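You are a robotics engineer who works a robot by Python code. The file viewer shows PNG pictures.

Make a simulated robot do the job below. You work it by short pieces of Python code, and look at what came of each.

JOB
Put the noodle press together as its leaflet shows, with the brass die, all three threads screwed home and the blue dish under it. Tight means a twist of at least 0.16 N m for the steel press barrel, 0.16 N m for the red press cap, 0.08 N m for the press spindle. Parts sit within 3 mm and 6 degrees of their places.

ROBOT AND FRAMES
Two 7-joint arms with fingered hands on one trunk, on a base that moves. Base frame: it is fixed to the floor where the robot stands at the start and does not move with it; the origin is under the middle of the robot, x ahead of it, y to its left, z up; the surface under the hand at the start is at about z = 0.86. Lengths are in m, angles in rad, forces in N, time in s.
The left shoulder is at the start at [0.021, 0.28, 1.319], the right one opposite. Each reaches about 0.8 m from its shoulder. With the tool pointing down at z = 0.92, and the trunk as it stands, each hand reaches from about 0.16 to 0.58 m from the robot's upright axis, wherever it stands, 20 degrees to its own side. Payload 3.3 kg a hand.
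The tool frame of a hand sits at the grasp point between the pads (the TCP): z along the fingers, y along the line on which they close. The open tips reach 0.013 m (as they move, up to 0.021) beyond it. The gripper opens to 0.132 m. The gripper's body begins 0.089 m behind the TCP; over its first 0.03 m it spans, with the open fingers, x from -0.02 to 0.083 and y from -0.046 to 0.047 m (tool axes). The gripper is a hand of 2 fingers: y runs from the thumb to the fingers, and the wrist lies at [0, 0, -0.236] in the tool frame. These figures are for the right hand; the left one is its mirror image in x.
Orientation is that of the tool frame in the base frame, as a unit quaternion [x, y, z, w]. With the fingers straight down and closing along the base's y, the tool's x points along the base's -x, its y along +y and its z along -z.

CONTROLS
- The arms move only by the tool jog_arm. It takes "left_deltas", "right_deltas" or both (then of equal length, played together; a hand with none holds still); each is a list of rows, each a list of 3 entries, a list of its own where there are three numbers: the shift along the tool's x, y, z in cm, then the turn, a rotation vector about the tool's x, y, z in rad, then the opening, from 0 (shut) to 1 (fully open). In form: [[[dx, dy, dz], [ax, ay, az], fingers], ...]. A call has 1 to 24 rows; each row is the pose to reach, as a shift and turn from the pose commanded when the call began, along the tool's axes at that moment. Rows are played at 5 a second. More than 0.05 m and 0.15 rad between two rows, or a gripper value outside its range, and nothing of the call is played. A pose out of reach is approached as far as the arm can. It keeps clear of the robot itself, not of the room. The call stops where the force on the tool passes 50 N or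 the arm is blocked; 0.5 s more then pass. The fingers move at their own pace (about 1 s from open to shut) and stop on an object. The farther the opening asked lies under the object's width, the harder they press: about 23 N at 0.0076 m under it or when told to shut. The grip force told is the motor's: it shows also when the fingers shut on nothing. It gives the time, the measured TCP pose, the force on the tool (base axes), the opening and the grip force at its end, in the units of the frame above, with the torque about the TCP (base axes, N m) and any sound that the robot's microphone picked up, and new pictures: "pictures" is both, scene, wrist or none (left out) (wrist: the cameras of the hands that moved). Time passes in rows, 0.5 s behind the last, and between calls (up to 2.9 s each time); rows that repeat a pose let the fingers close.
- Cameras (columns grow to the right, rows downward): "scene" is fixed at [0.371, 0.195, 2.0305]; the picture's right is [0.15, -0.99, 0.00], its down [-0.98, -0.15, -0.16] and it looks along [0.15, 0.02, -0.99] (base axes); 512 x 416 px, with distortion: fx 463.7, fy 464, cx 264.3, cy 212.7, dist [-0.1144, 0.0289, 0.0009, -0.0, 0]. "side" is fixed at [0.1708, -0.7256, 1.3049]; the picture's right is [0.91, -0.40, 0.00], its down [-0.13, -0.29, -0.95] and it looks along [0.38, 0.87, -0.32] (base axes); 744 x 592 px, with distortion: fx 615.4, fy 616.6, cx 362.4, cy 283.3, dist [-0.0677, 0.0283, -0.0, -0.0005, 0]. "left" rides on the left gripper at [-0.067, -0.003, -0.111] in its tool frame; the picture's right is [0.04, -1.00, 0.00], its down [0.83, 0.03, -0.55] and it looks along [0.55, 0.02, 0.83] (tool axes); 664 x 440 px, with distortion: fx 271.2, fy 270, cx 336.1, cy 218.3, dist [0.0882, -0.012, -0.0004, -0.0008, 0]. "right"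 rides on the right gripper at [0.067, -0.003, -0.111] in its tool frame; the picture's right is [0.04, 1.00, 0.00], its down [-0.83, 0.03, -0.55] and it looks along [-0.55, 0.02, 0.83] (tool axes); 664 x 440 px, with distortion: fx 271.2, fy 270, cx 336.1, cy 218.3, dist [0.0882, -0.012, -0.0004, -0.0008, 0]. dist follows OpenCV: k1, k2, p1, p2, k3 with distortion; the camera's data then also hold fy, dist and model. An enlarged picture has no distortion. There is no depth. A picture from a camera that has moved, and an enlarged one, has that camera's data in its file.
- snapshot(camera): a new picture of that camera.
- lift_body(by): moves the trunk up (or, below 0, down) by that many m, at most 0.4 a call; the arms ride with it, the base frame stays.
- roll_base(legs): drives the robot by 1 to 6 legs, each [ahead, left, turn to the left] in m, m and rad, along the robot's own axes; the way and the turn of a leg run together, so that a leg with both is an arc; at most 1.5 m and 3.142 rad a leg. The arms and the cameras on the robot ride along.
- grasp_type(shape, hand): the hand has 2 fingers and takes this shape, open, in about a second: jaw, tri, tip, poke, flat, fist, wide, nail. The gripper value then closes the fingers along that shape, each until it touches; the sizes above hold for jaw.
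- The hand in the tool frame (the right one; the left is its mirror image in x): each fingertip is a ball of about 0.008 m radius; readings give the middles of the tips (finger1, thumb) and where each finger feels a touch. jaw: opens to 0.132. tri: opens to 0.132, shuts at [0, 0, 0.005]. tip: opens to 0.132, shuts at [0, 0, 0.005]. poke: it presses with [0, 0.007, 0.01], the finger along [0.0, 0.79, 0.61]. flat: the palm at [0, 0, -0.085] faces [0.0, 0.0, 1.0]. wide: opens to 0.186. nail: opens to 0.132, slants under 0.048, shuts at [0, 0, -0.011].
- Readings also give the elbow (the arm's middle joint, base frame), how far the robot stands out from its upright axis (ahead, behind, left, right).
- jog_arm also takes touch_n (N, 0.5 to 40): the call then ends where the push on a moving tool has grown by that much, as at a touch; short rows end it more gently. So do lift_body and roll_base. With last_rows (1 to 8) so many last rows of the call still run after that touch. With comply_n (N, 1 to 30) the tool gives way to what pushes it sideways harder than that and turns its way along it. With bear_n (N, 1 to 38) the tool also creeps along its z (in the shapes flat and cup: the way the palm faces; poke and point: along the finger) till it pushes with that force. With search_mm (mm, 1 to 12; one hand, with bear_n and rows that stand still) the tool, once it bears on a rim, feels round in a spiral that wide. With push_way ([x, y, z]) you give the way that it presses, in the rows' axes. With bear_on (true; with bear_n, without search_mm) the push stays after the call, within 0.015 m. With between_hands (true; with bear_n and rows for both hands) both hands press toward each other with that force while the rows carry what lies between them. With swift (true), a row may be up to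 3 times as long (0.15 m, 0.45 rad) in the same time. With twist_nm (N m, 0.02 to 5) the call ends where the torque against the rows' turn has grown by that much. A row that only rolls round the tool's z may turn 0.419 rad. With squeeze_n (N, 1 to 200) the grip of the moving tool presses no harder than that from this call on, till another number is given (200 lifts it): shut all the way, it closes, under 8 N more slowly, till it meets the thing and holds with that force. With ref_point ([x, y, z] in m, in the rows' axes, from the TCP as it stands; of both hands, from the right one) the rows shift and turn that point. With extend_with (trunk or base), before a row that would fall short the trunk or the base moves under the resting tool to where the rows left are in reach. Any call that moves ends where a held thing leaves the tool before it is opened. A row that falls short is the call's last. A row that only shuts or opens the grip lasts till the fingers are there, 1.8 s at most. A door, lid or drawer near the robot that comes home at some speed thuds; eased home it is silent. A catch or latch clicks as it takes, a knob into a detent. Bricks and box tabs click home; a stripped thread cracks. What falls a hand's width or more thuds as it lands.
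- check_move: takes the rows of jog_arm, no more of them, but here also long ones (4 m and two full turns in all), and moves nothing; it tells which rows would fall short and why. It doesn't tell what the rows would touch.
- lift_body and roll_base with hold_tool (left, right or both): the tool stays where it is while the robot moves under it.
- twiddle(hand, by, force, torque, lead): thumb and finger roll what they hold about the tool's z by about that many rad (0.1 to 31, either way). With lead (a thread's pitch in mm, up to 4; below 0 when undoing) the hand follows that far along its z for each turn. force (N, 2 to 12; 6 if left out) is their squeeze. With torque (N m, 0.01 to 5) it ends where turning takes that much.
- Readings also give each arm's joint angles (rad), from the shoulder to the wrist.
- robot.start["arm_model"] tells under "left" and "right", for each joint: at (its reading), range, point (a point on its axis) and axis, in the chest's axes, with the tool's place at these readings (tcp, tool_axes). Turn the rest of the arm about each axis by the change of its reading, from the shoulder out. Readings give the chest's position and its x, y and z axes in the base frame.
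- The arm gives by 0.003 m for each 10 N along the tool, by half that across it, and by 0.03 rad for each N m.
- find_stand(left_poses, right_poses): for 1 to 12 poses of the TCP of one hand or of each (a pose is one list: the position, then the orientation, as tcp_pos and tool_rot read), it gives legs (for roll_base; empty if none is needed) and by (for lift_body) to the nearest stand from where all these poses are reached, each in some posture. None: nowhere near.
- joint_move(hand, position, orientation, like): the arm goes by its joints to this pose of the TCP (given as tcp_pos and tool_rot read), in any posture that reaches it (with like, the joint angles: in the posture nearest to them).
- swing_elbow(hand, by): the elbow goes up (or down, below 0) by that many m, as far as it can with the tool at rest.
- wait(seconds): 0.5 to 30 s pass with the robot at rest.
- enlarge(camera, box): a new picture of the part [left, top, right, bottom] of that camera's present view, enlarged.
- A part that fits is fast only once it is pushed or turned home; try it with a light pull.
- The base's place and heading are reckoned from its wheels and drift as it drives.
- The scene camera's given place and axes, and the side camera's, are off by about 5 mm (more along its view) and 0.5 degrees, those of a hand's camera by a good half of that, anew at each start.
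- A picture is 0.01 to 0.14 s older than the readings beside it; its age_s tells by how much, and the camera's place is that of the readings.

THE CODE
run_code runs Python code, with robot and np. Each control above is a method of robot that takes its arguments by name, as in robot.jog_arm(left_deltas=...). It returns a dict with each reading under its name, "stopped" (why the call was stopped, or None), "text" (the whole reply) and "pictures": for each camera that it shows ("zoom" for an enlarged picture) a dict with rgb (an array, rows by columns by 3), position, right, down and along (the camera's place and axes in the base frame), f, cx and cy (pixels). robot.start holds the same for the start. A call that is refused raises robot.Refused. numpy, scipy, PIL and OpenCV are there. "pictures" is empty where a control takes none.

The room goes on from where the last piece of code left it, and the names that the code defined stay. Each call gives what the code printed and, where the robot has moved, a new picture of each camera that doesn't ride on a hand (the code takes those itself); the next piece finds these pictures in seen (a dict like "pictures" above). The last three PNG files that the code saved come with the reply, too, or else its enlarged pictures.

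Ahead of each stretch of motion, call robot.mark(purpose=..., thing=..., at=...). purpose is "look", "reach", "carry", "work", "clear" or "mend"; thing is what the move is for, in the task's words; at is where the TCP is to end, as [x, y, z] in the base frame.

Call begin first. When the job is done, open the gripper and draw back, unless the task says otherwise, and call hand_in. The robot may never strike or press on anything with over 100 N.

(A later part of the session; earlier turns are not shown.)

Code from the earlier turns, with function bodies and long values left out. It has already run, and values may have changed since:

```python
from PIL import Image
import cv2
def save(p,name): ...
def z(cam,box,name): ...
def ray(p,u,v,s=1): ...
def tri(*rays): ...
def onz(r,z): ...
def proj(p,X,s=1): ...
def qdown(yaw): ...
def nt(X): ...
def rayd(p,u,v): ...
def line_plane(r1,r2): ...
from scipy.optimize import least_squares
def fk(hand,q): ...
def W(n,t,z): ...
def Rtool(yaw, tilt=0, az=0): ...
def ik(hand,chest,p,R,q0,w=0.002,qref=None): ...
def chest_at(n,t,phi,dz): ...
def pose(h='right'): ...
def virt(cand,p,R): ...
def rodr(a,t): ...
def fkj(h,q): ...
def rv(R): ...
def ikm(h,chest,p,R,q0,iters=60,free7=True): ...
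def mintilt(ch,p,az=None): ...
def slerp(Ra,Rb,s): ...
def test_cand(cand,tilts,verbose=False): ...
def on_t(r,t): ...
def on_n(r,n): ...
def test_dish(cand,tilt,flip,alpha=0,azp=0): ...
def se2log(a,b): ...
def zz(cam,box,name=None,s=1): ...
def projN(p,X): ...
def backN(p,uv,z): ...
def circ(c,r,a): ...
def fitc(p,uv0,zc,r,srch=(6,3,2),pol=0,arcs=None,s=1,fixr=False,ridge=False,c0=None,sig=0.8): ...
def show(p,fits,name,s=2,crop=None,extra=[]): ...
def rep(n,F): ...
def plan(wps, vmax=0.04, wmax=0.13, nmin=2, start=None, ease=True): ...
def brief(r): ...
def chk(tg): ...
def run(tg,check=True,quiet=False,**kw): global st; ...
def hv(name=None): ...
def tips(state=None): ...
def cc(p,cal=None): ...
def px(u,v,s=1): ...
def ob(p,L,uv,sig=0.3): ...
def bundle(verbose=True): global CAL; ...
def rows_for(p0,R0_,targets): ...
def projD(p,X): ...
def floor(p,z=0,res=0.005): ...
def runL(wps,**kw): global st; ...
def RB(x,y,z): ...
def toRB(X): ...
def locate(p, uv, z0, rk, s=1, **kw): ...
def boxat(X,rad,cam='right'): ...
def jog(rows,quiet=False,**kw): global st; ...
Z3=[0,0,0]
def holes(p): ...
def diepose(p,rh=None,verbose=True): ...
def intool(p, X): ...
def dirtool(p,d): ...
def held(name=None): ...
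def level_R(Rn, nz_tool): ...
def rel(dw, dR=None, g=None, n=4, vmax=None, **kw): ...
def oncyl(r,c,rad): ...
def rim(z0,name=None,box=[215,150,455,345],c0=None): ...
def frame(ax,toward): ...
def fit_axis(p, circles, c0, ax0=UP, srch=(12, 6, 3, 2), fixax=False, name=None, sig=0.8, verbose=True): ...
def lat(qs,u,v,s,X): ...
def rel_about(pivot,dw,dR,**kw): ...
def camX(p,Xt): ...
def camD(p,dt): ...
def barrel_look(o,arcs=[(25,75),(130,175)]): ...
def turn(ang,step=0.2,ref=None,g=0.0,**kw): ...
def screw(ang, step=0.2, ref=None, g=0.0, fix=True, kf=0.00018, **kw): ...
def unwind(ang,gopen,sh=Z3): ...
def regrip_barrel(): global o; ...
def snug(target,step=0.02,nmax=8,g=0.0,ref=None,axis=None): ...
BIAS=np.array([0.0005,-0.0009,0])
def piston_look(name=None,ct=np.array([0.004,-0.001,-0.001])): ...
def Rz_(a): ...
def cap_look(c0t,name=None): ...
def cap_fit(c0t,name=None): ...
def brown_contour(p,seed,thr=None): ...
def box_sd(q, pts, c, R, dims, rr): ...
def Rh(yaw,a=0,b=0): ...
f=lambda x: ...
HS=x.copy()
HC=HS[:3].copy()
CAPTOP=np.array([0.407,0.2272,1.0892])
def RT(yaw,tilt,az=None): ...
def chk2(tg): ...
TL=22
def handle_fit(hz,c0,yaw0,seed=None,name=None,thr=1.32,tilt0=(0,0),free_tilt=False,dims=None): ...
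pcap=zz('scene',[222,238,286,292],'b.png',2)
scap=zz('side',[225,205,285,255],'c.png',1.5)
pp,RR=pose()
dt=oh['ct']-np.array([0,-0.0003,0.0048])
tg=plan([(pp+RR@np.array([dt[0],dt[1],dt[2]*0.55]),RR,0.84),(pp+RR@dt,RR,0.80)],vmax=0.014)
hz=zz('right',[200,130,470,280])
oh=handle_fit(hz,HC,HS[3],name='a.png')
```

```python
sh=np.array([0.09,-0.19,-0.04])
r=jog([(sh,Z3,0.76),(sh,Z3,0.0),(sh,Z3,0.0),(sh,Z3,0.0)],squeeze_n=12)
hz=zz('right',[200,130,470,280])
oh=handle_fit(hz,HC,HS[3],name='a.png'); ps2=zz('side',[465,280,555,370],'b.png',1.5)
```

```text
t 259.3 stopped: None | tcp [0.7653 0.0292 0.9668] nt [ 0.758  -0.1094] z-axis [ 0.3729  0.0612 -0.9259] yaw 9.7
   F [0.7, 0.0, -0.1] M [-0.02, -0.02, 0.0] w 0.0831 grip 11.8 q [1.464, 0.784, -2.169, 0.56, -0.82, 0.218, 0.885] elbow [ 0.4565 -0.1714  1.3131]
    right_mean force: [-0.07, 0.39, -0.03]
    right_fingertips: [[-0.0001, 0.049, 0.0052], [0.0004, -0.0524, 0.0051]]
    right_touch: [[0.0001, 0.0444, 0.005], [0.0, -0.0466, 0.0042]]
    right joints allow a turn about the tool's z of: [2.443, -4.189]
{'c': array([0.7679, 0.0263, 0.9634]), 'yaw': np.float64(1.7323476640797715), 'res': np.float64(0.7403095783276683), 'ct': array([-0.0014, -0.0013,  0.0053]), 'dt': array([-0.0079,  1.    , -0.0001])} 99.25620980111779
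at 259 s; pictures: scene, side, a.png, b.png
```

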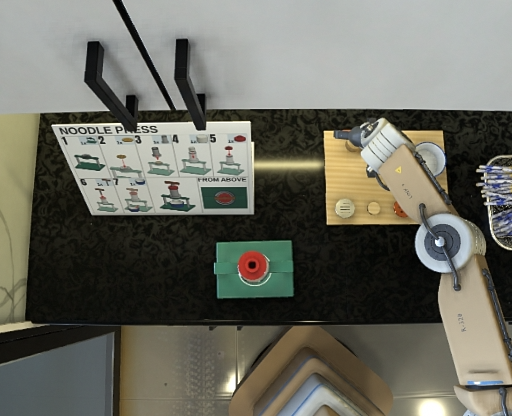

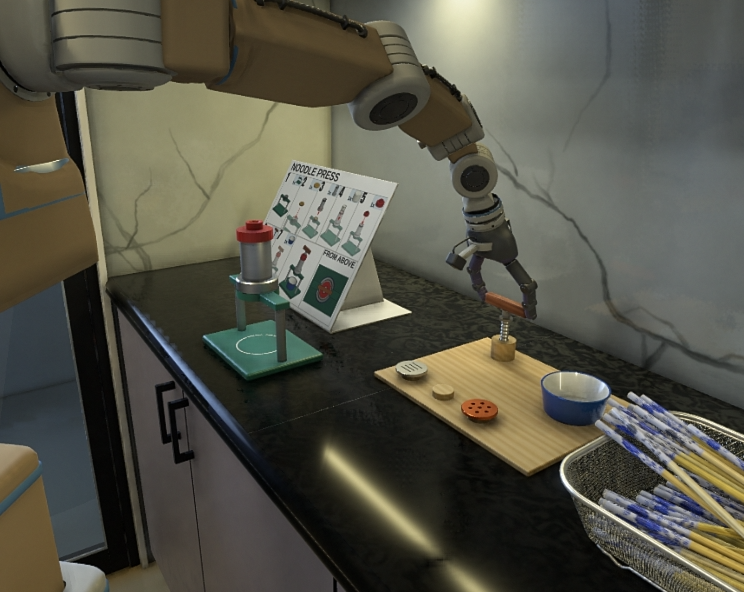

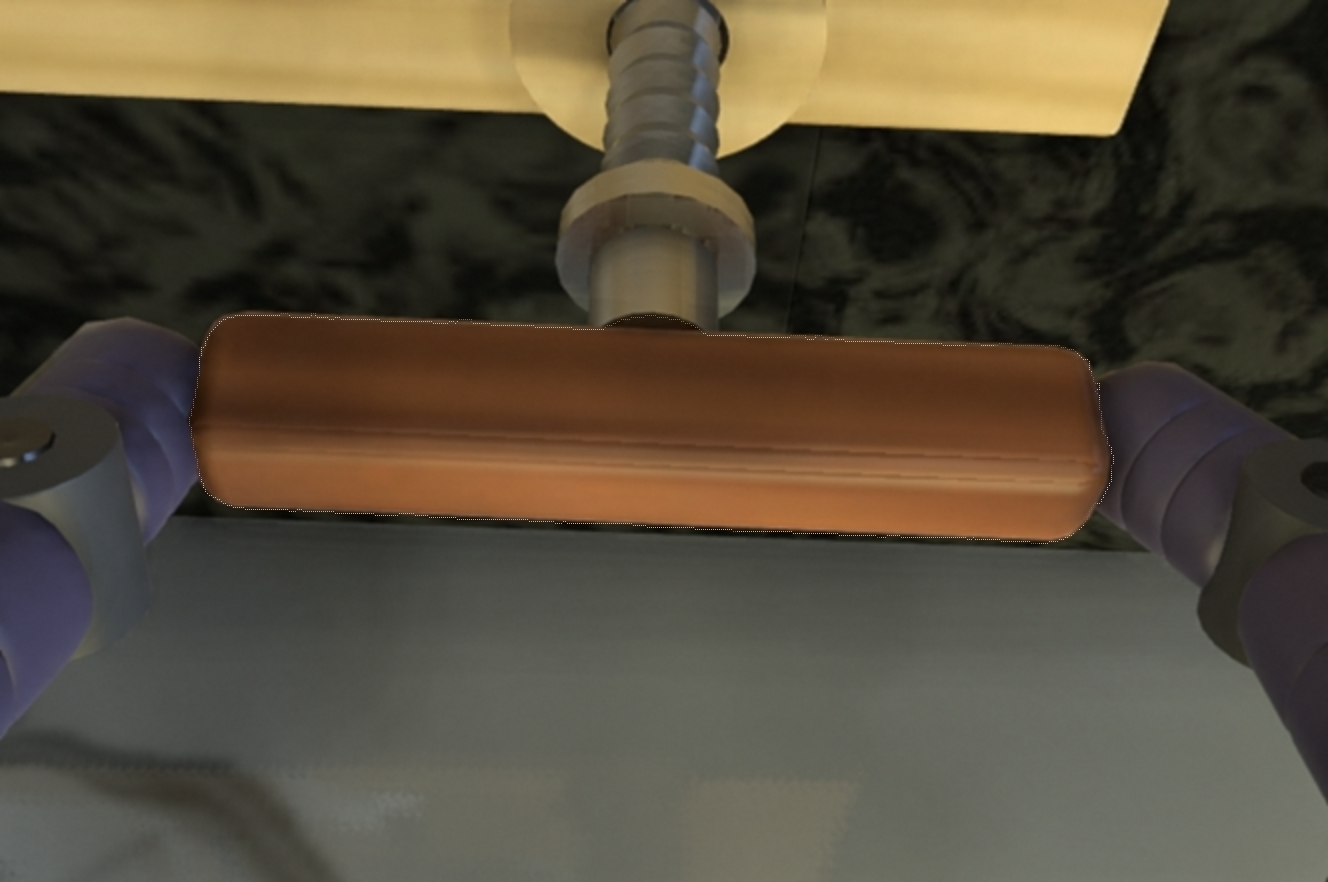

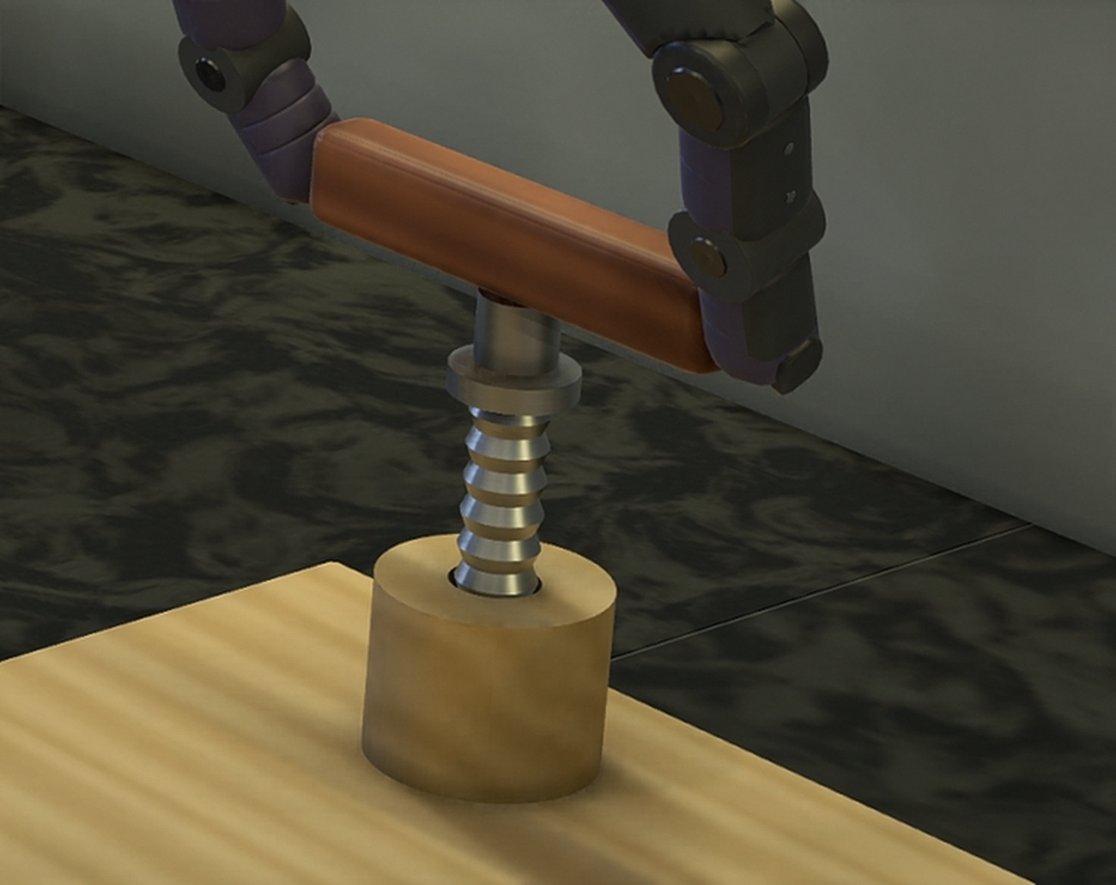

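```python
robot.mark(purpose='carry',thing='press spindle',at=list(map(float,CAPTOP+[0,0,0.09])))
r=rel([0,0,0.042],n=9,touch_n=6)
hz=zz('right',[200,60,470,280],'a.png',2); ps2=zz('side',[455,255,565,370],'b.png',1.5)
```

```text
t 261.7 stopped: None | tcp [0.7653 0.0285 1.0083] nt [ 0.7579 -0.1101] z-axis [ 0.3729  0.0612 -0.9259] yaw 9.7
   F [-0.2, -0.3, -1.3] M [0.0, 0.02, 0.0] w 0.0829 grip 11.7 q [1.606, 0.853, -2.149, 0.691, -0.932, 0.148, 0.852] elbow [ 0.4579 -0.1923  1.3421]
    right_fingertips: [[-0.0001, 0.049, 0.0052], [-0.0004, -0.0521, 0.0038]]
    right_touch: [[-0.0004, 0.044, 0.0048], [0.0002, -0.0465, 0.0048]]
    right joints allow a turn about the tool's z of: [2.793, -4.014]
at 262 s; pictures: scene, side, a.png, b.png
```

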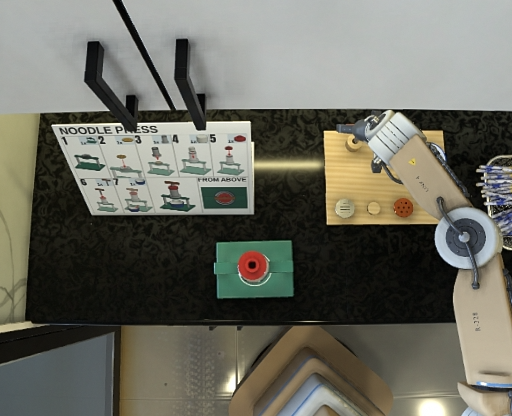

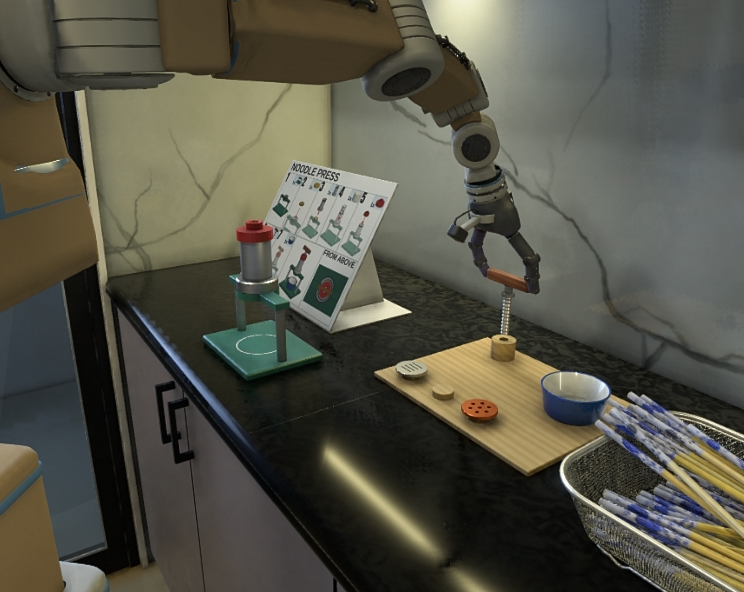

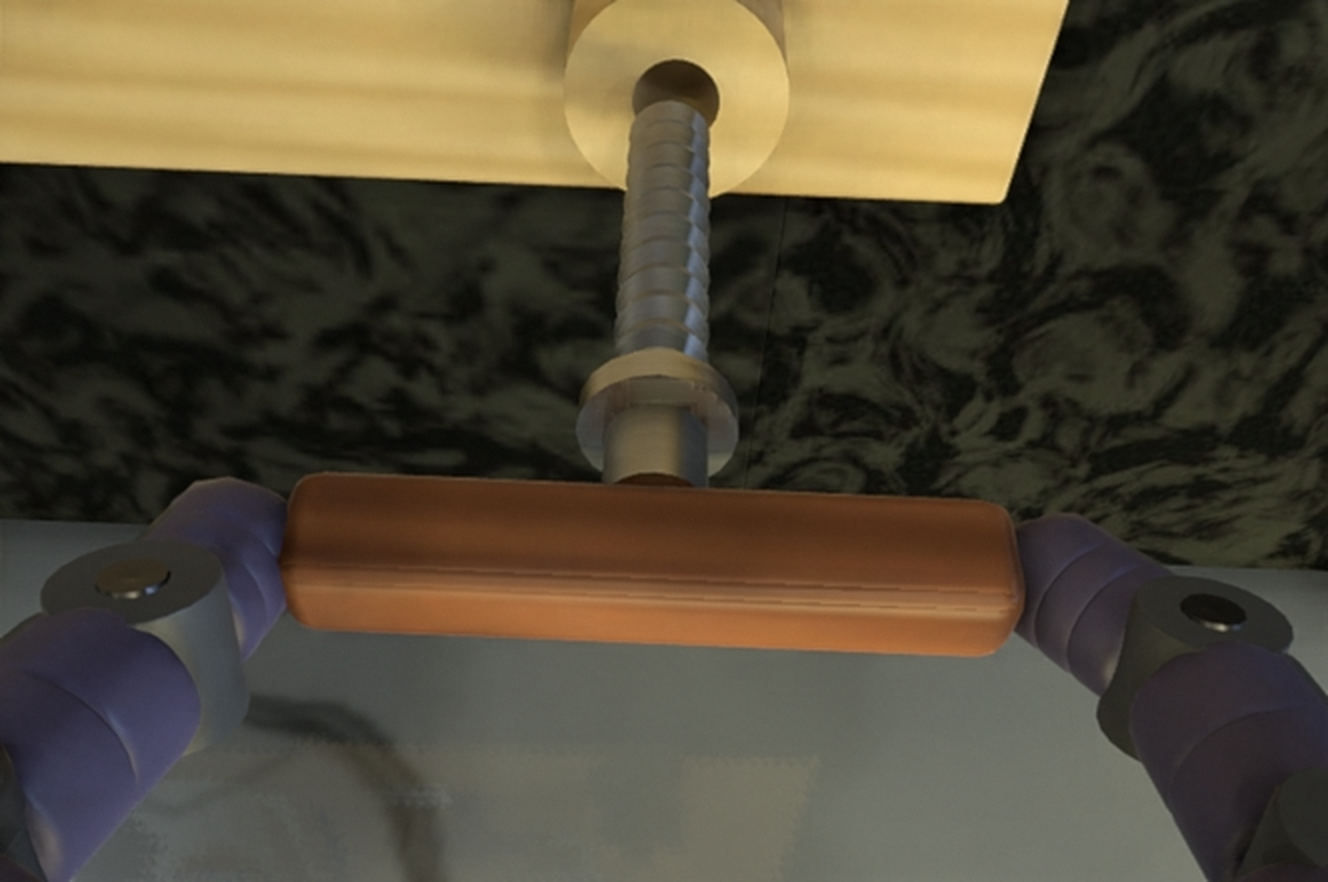

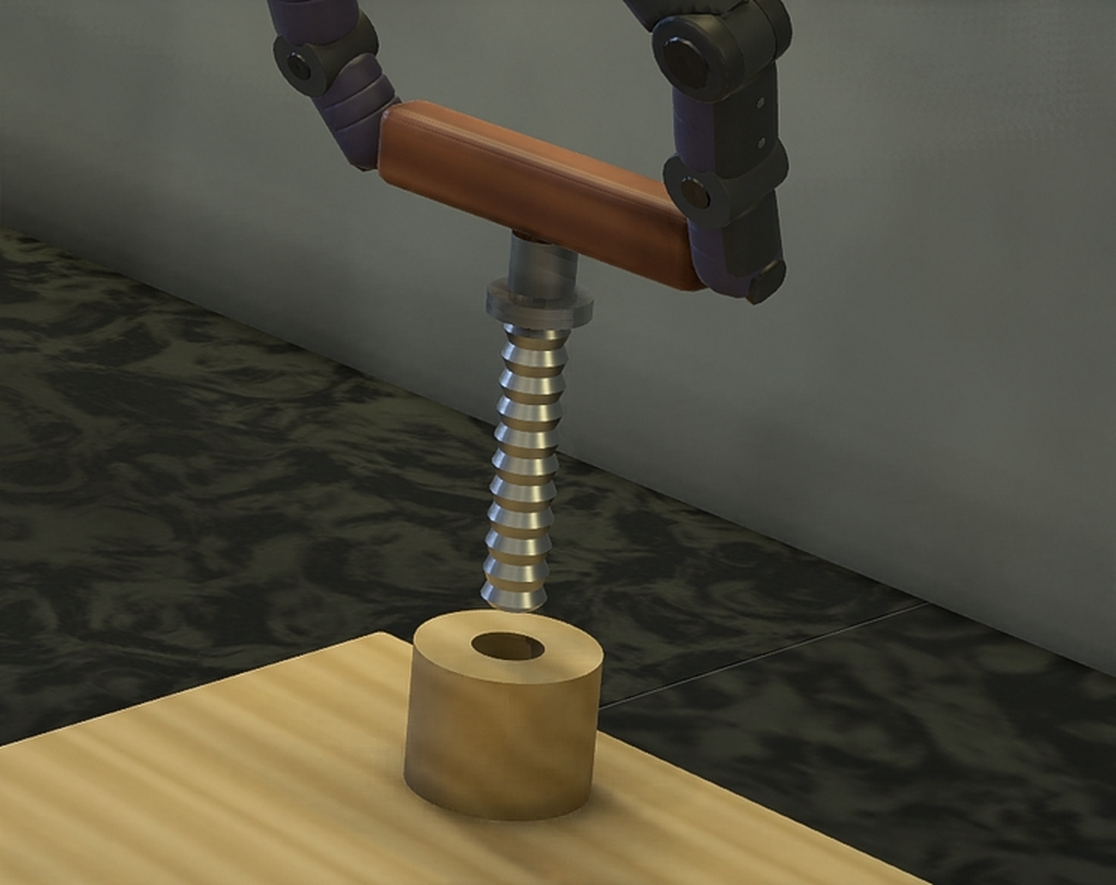

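```python
q2=cc(ps2); pp,RR=pose(); ct=np.array([-0.0014,-0.0013,0.0053]); hcw=pp+RR@ct
for nm,(u,v) in dict(neck=(543,265),collar=(540,306),tipridge=(513.5,595),hole=(508,646)).items(): print(nm,lat(q2,u,v,1.5,hcw)[0])
CAPTOP=np.array([0.4075,0.2272,1.089])
def tcp_for(hc_,R): return hc_-R@ct
for y0 in (100,130,160,190):
    H1=CAPTOP+[0,0,0.105]; H2=CAPTOP+[0,0,0.088]
    tg=[(W(0.70,-0.09,1.09),RT(25,TL),0),(W(0.58,-0.01,1.19),RT(0.5*(y0+10),TL),0),(W(0.48,0.1,1.21),RT(y0-15,TL),0),(tcp_for(H1,RT(y0,TL)),RT(y0,TL),0)]+[(tcp_for(H2,RT(y,TL)),RT(y,TL),0) for y in np.arange(y0,-41,-20)]
    s,r=chk2(tg); print(y0,len(tg),s)
```

```text
neck [0.7683 0.0281 0.9865]
collar [0.7684 0.0281 0.9773]
tipridge [0.7679 0.0284 0.9115]
hole [0.7677 0.0286 0.8996]
100 12 row 12 (row 12: joint 3, 5 at its end (1 is at the shoulder); short by 0.001 m and 0.087 rad; the last pose is in reach with the trunk moved by 0.05 m; with extend_with the robot looks for a place from which the rows are in reach)
130 13 None
160 15 row 15 (row 15: joint 3, 5 at its end (1 is at the shoulder); short by 0.002 m and 0.07 rad; the last pose is in reach with the trunk moved by 0.05 m; with extend_with the robot looks for a place from which the rows are in reach)
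190 16 row 3, 4, 5, 6 (row 3: joint 3 at its end (1 is at the shoulder); short by 0.013 m and 0.122 rad; another posture of the arm reaches the last pose; with extend_with the robot looks for a place from which the rows are in reach)
at 262 s; pictures: scene, side
```

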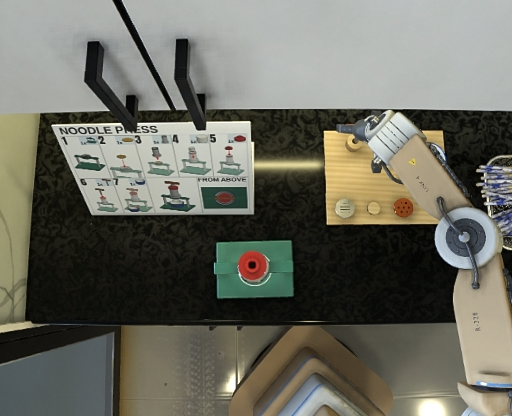

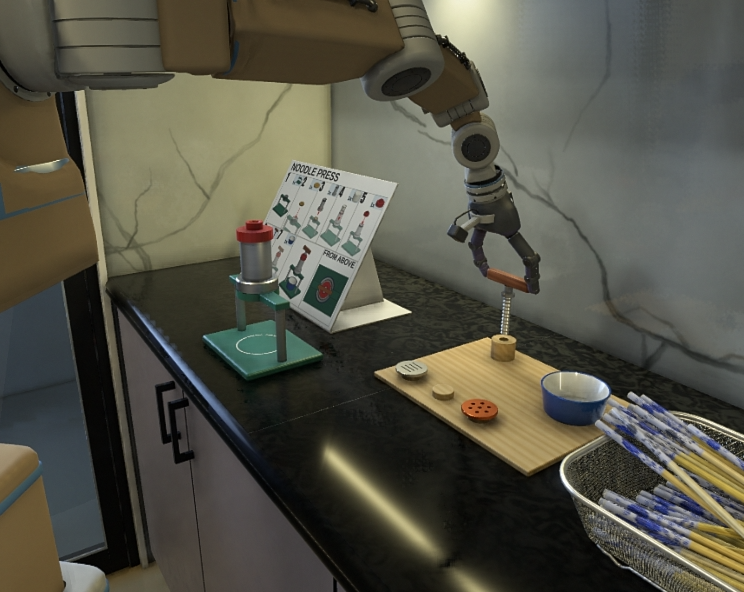

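```python
y0=130; Rp=RT(y0,TL); H1=CAPTOP+[0,0,0.105]
tg=plan([(W(0.725,-0.10,1.075),RT(20,TL),0),(W(0.60,-0.02,1.185),RT(65,TL),0),(W(0.48,0.105,1.215),RT(y0-15,TL),0),(tcp_for(H1,Rp),Rp,0)],vmax=0.03,wmax=0.11)
print(len(tg)); r=run(tg)
h=hv('a.png'); sp=zz('side',[205,140,305,245],'b.png',1.5)
```

```text
22
t 267.1 stopped: None | tcp [0.4112 0.2236 1.2015] nt [0.4448 0.1457] z-axis [-0.2446  0.2888 -0.9256] yaw 130.2
   F [0.6, -0.5, -1.3] M [0.02, 0.01, -0.02] w 0.0825 grip 12.1 q [2.133, 0.675, -2.005, 1.484, -1.14, 0.592, -0.321] elbow [ 0.429  -0.16    1.4722]
    right_fingertips: [[-0.0001, 0.049, 0.0052], [-0.0004, -0.0521, 0.0038]]
    right_touch: [[0.0, 0.0436, 0.0049], [0.0002, -0.0461, 0.0037]]
    right joints allow a turn about the tool's z of: [3.316, -2.967]
at 267 s; pictures: scene, side, a.png, b.png
```

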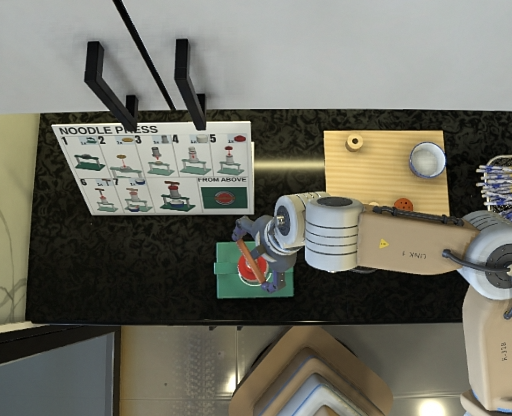

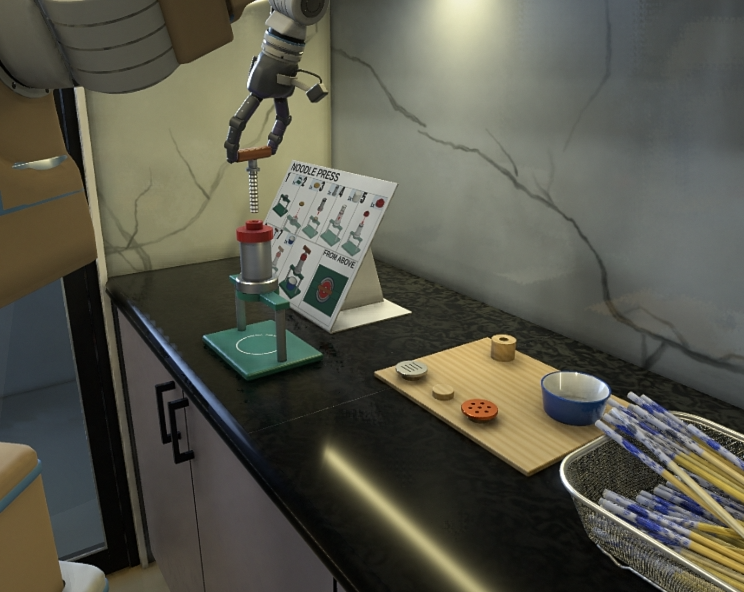

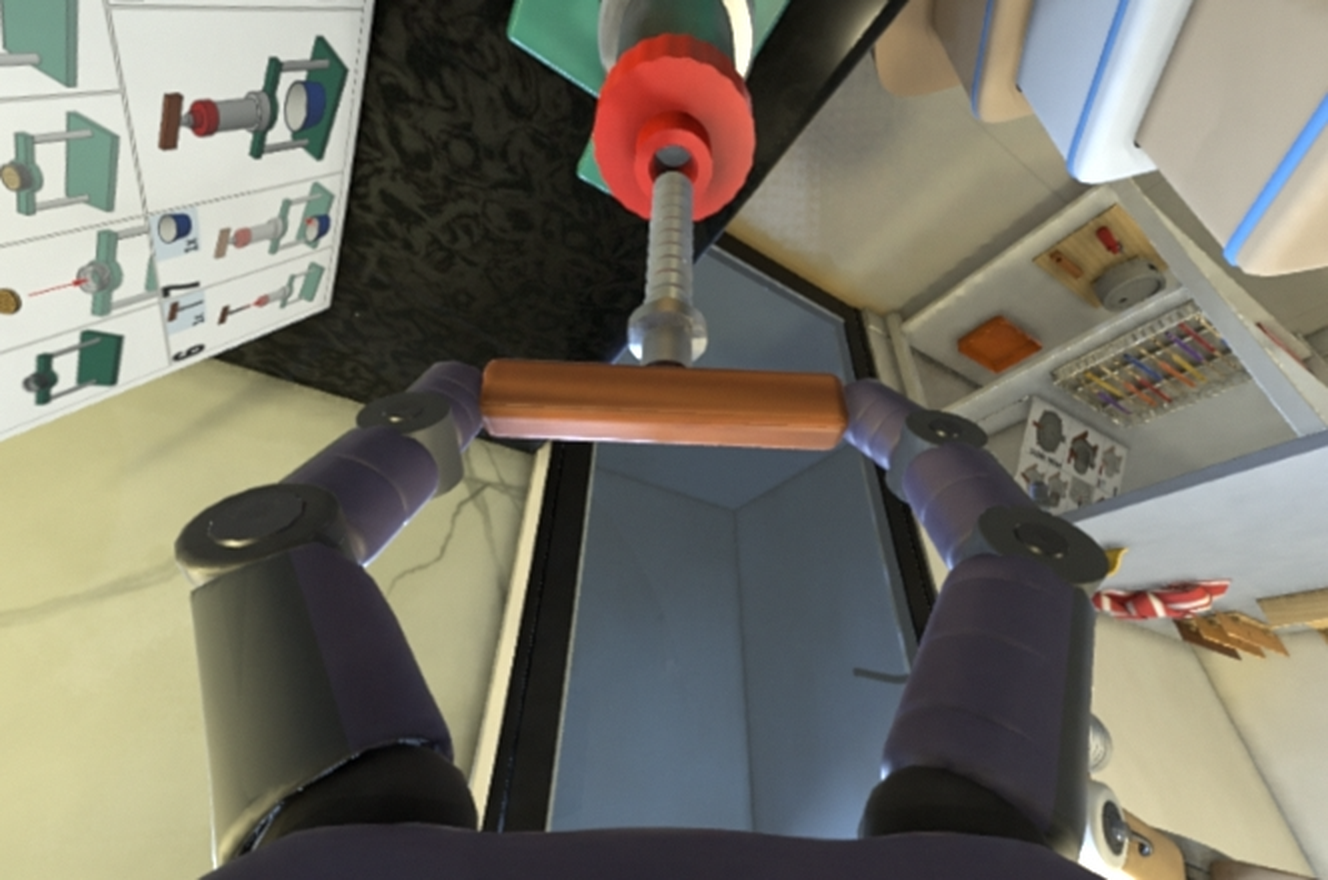

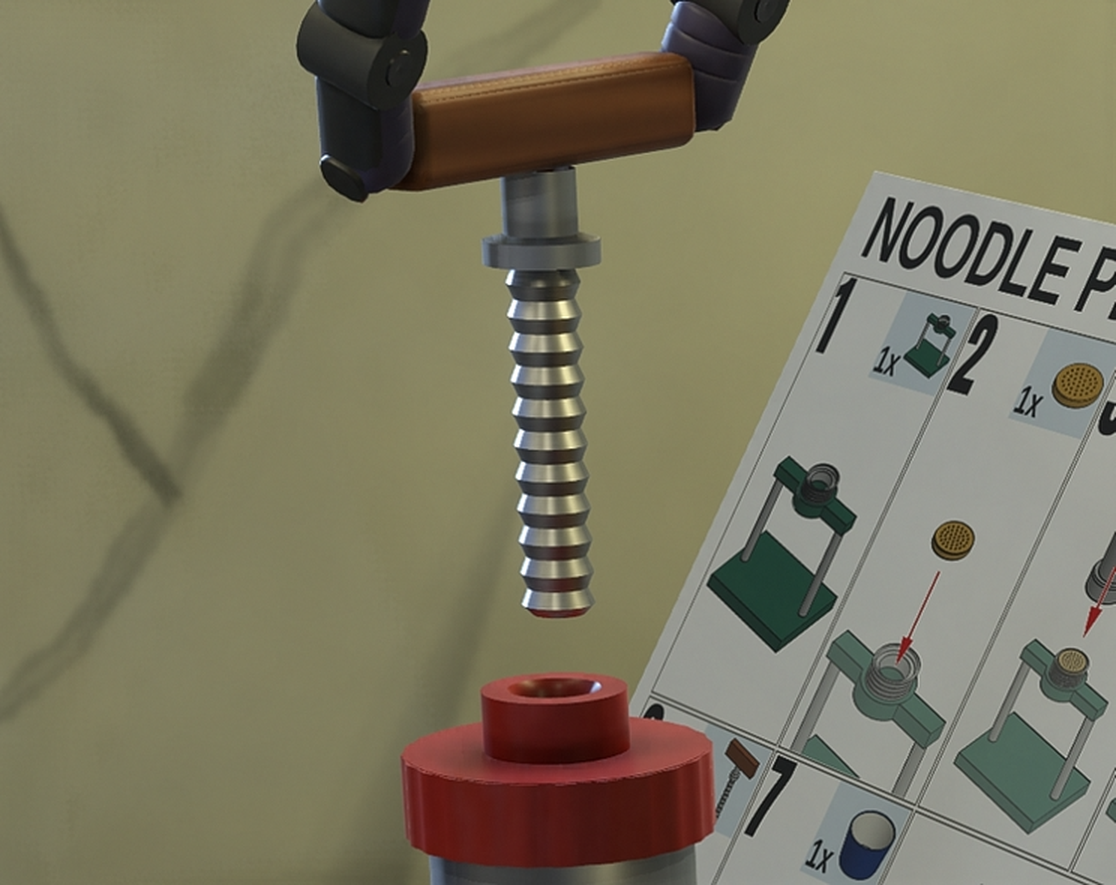

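```python
hz=zz('right',[266,50,406,190],'a.png',2); sz=zz('side',[225,160,285,232],'b.png',1.5); cz=zz('scene',[225,232,289,296],'c.png',2)
```

```text
at 267 s; pictures: a.png, b.png, c.png
```

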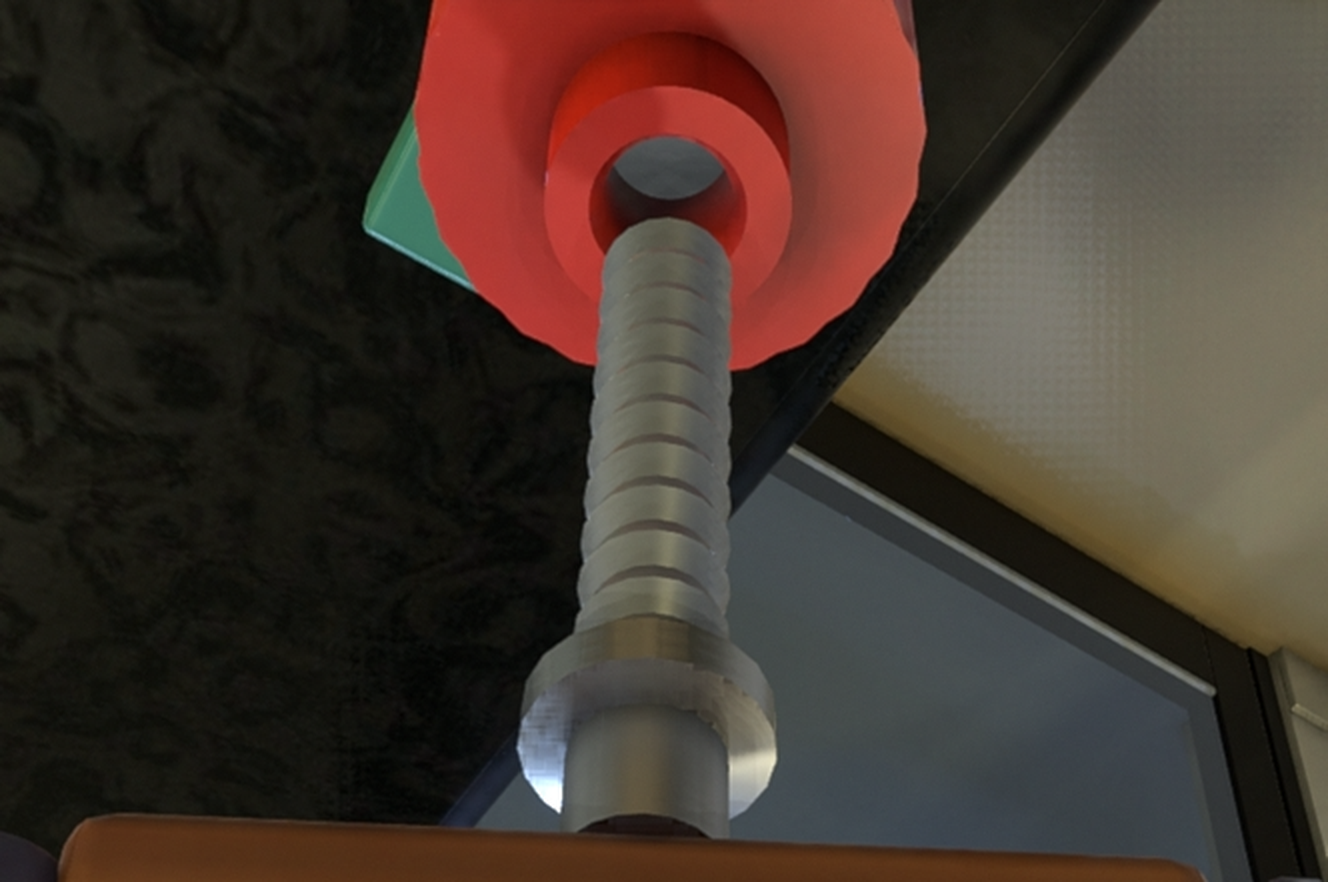

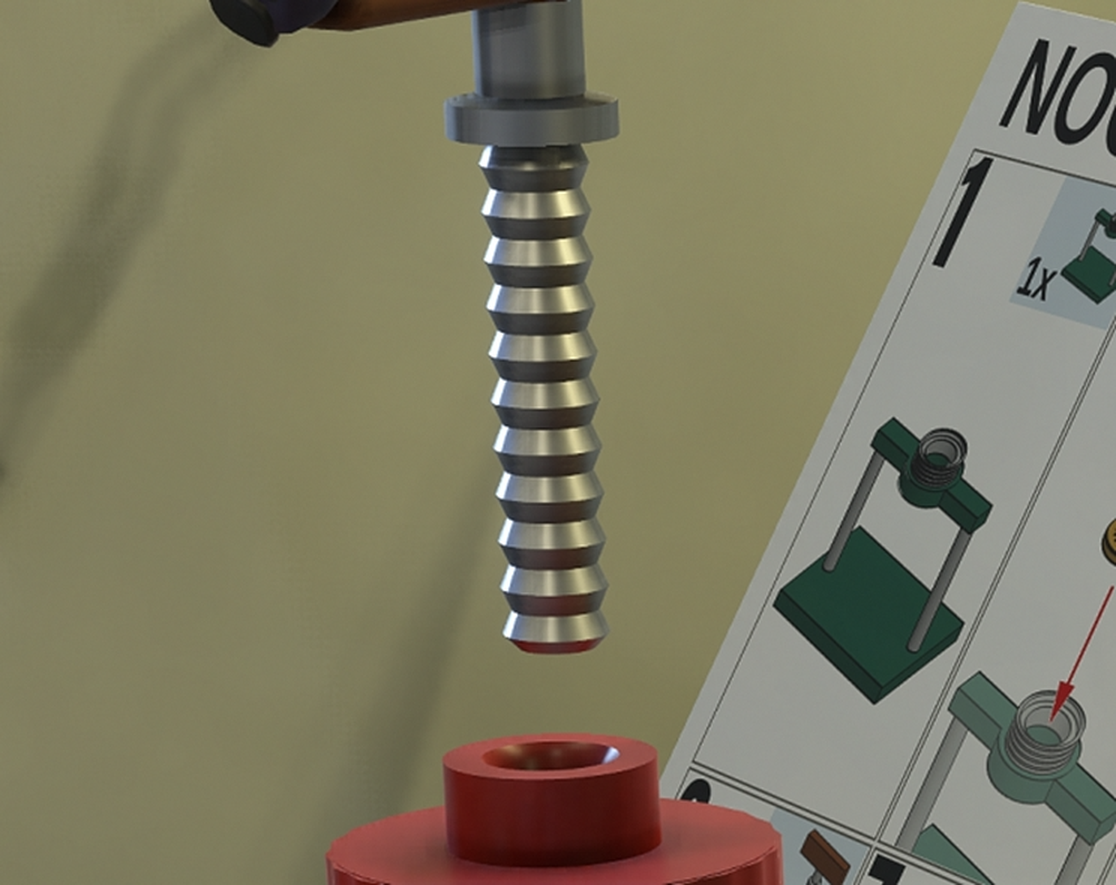

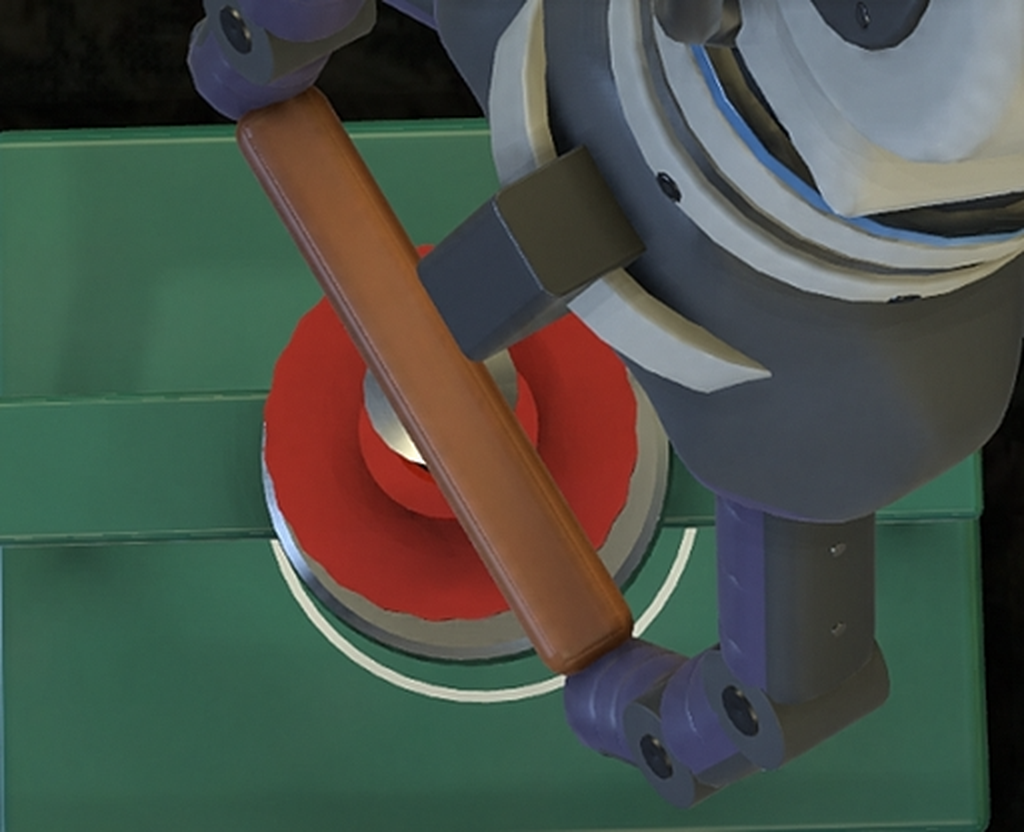

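```python
def offs(views,z=None):
    # views: (corrected picture, scale, hole px, point px); horizontal offset of the point from the hole's axis
    A=[];b=[]
    for q,s,hp,pp_ in views:
        Hh,lr=lat(q,hp[0],hp[1],s,CAPTOP); P,_=lat(q,pp_[0],pp_[1],s,CAPTOP); A.append(lr[:2]); b.append((P-Hh)@lr); print('  lat',lr[:2],round(b[-1]*1000,2),'dz',round((P-Hh)[2]*1000,1))
    return np.linalg.solve(np.array(A),np.array(b))
qh,qs_,qc_=cc(hz),cc(sz),cc(cz)
print('tip',offs([(qs_,1.5,(551,756),(555.5,633)),(qh,2,(668,205),(666.5,275))])*1000)
print('collar',offs([(qs_,1.5,(551,756),(532,118)),(qh,2,(668,205),(647,735))])*1000)
Hs=onz(ray(qc_,448,430,2),1.089); Hd=onz(ray(qc_,436,381,2),1.1965+0.005); print('scene handle',(Hd-Hs)*1000)
```

```text
lat [ 0.9706 -0.2406] 1.43 dz 16.3
  lat [0.7485 0.6631] -0.03 dz 13.7
tip [ 1.1444 -1.3298]
  lat [ 0.9706 -0.2406] 1.93 dz 83.1
  lat [0.7485 0.6631] 0.68 dz 82.5
collar [ 1.754  -0.9539]
scene handle [  1.805   -1.4478 112.5   ]
at 267 s; pictures: none, as the robot has not moved
```

```python
r=rel([-0.0011,0.0012,-0.011],n=4,touch_n=2)
hz=zz('right',[266,50,406,190],'a.png',2); sz=zz('side',[225,160,285,232],'b.png',1.5)
```

```text
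t 268.4 stopped: None | tcp [0.4115 0.2255 1.1883] nt [0.4454 0.1475] z-axis [-0.2443  0.2889 -0.9257] yaw 130.1
   F [0.0, 0.2, -0.9] M [0.03, -0.05, -0.01] w 0.0825 grip 11.9 q [2.101, 0.677, -2.004, 1.489, -1.117, 0.565, -0.318] elbow [ 0.4329 -0.1585  1.4656]
    right_fingertips: [[-0.0001, 0.049, 0.0052], [-0.0004, -0.0521, 0.0038]]
    right_touch: [[-0.0002, 0.0443, 0.0049], [0.0002, -0.0464, 0.0041]]
    right joints allow a turn about the tool's z of: [3.491, -2.967]
at 268 s; pictures: scene, side, a.png, b.png
```

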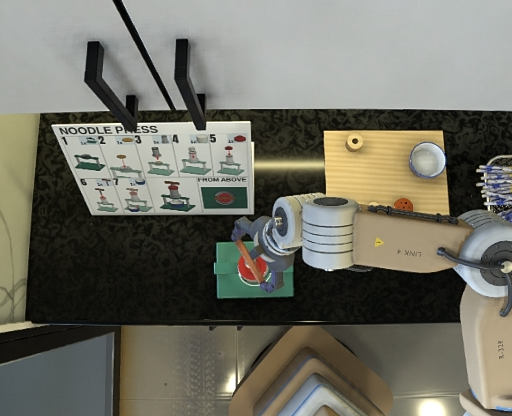

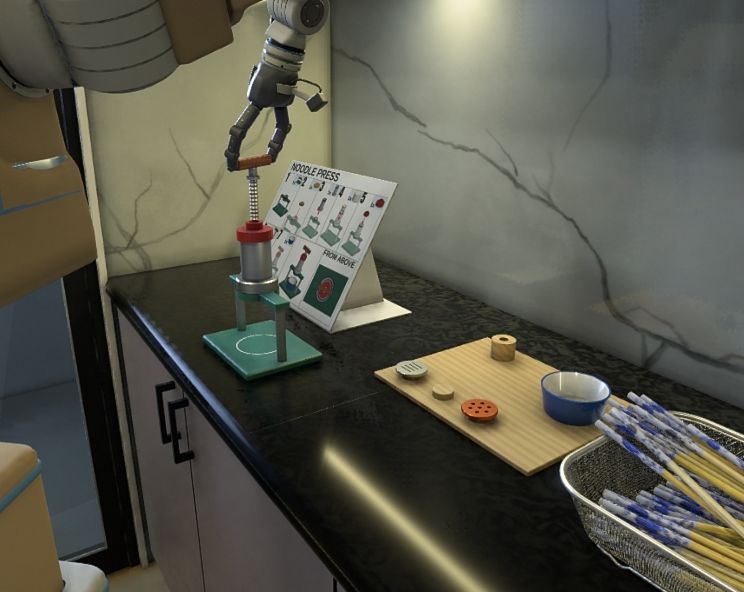

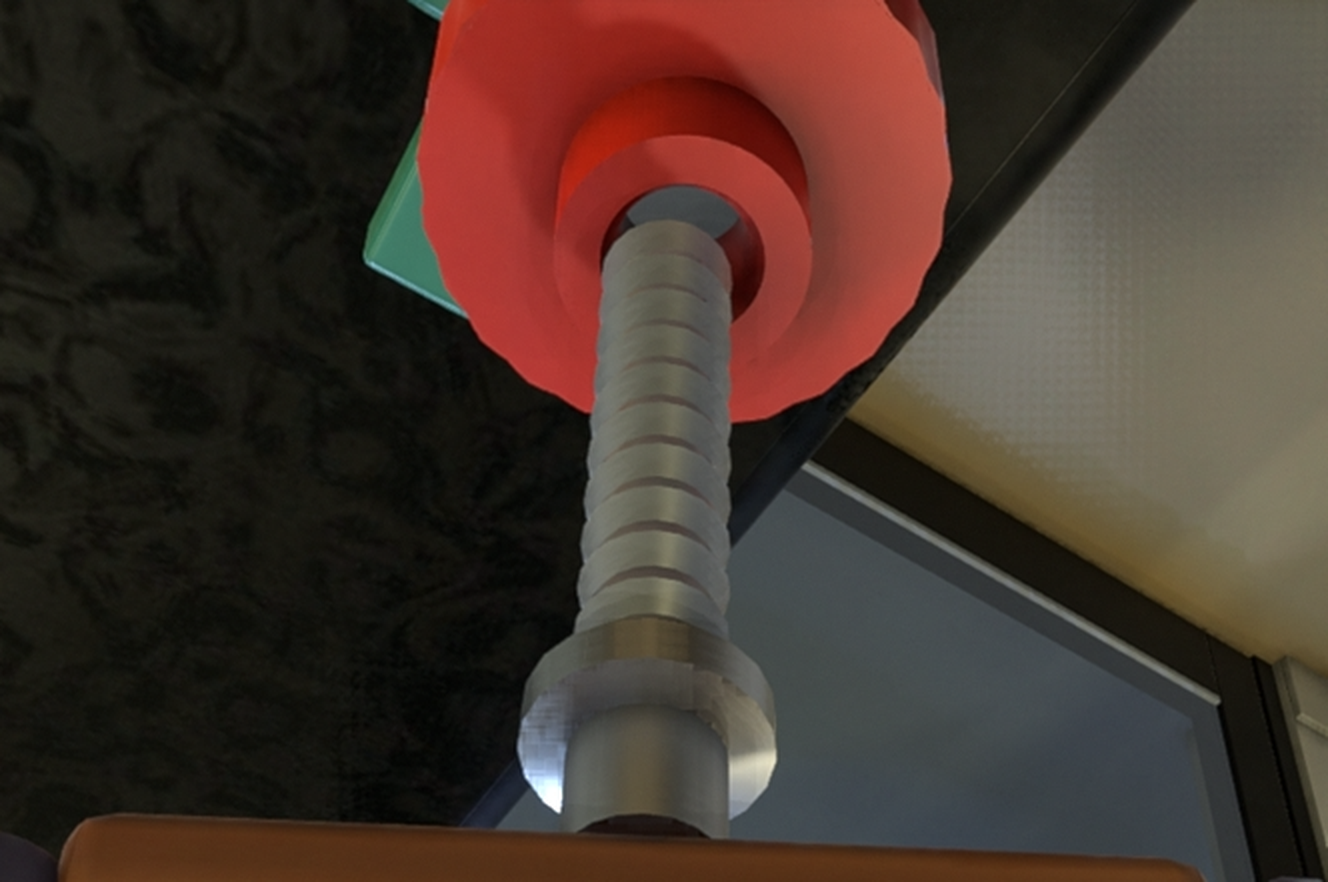

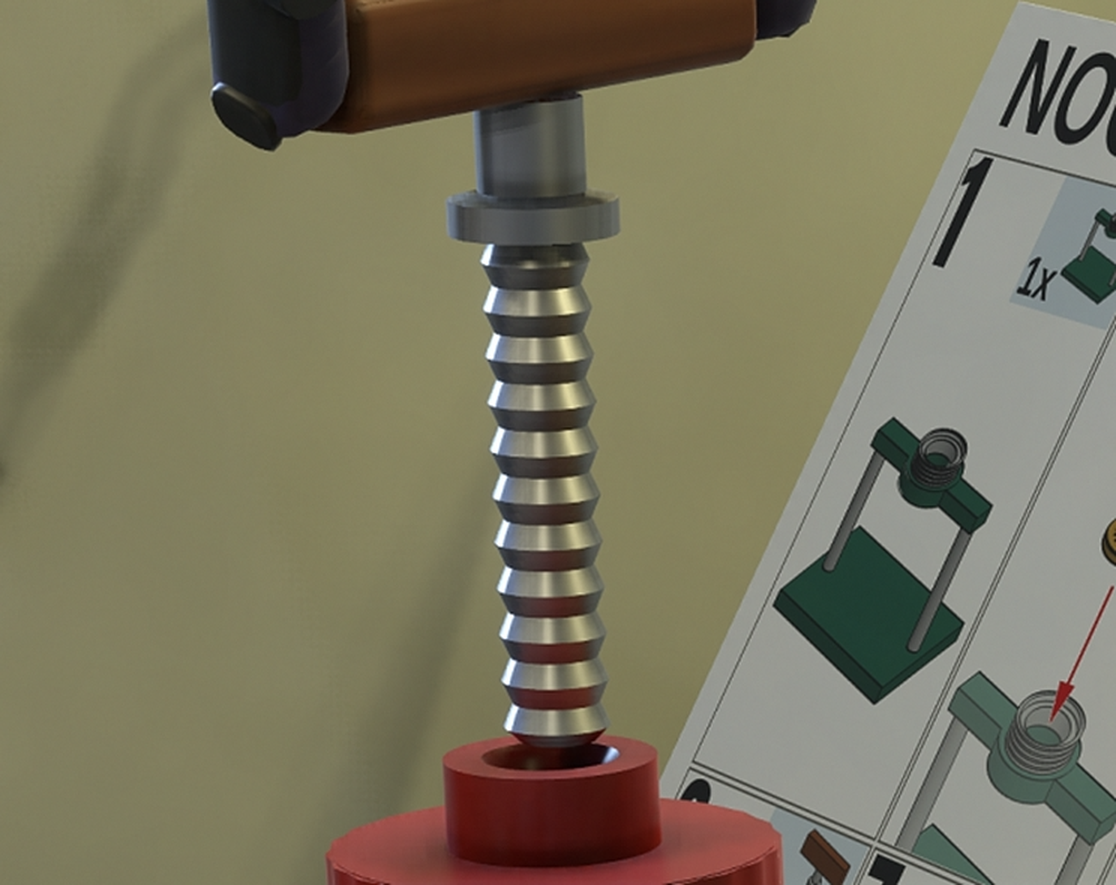

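```python
qh,qs_=cc(hz),cc(sz)
d=offs([(qs_,1.5,(551,756),(556,727)),(qh,2,(683,257),(666,277))]); print(d*1000)
pp,RR=pose()
tg=plan([(pp+np.r_[-d*0.85,-0.001],RR,0),(pp+np.r_[-d*0.85,-0.02],RR,0)],vmax=0.003)
print(len(tg)); r=run(tg,check=False,touch_n=2.5)
hz=zz('right',[266,50,406,190],'a.png',2); sz=zz('side',[225,160,285,232],'b.png',1.5)
```

```text
lat [ 0.9706 -0.2406] 0.85 dz 3.8
  lat [0.7393 0.6734] 1.77 dz 3.7
[1.1983 1.3119]
9
t 270.1 stopped: stopped in row 6 (right hand): the force on the tool changed by as much as was asked; the commanded pose now lies on the row's line, as far along as the tool got | tcp [0.4078 0.2251 1.1813] nt [0.4417 0.1478] z-axis [-0.2438  0.2905 -0.9253] yaw 130.2
   F [-0.1, 1.7, -2.4] M [0.06, -0.07, 0.02] w 0.0823 grip 12.3 q [2.087, 0.693, -1.995, 1.522, -1.107, 0.538, -0.302] elbow [ 0.4326 -0.1618  1.4613]
    right_fingertips: [[0.0001, 0.0481, 0.0044], [-0.0011, -0.0527, 0.004]]
    right_touch: [[0.0006, 0.0432, 0.0049], [0.0004, -0.0464, 0.004]]
    right joints allow a turn about the tool's z of: [3.316, -2.967]
    stopped in row 6 (right hand): the force on the tool changed by as much as was asked; the commanded pose now lies on the row's line, as far along as the tool got
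at 270 s; pictures: scene, side, a.png, b.png
```

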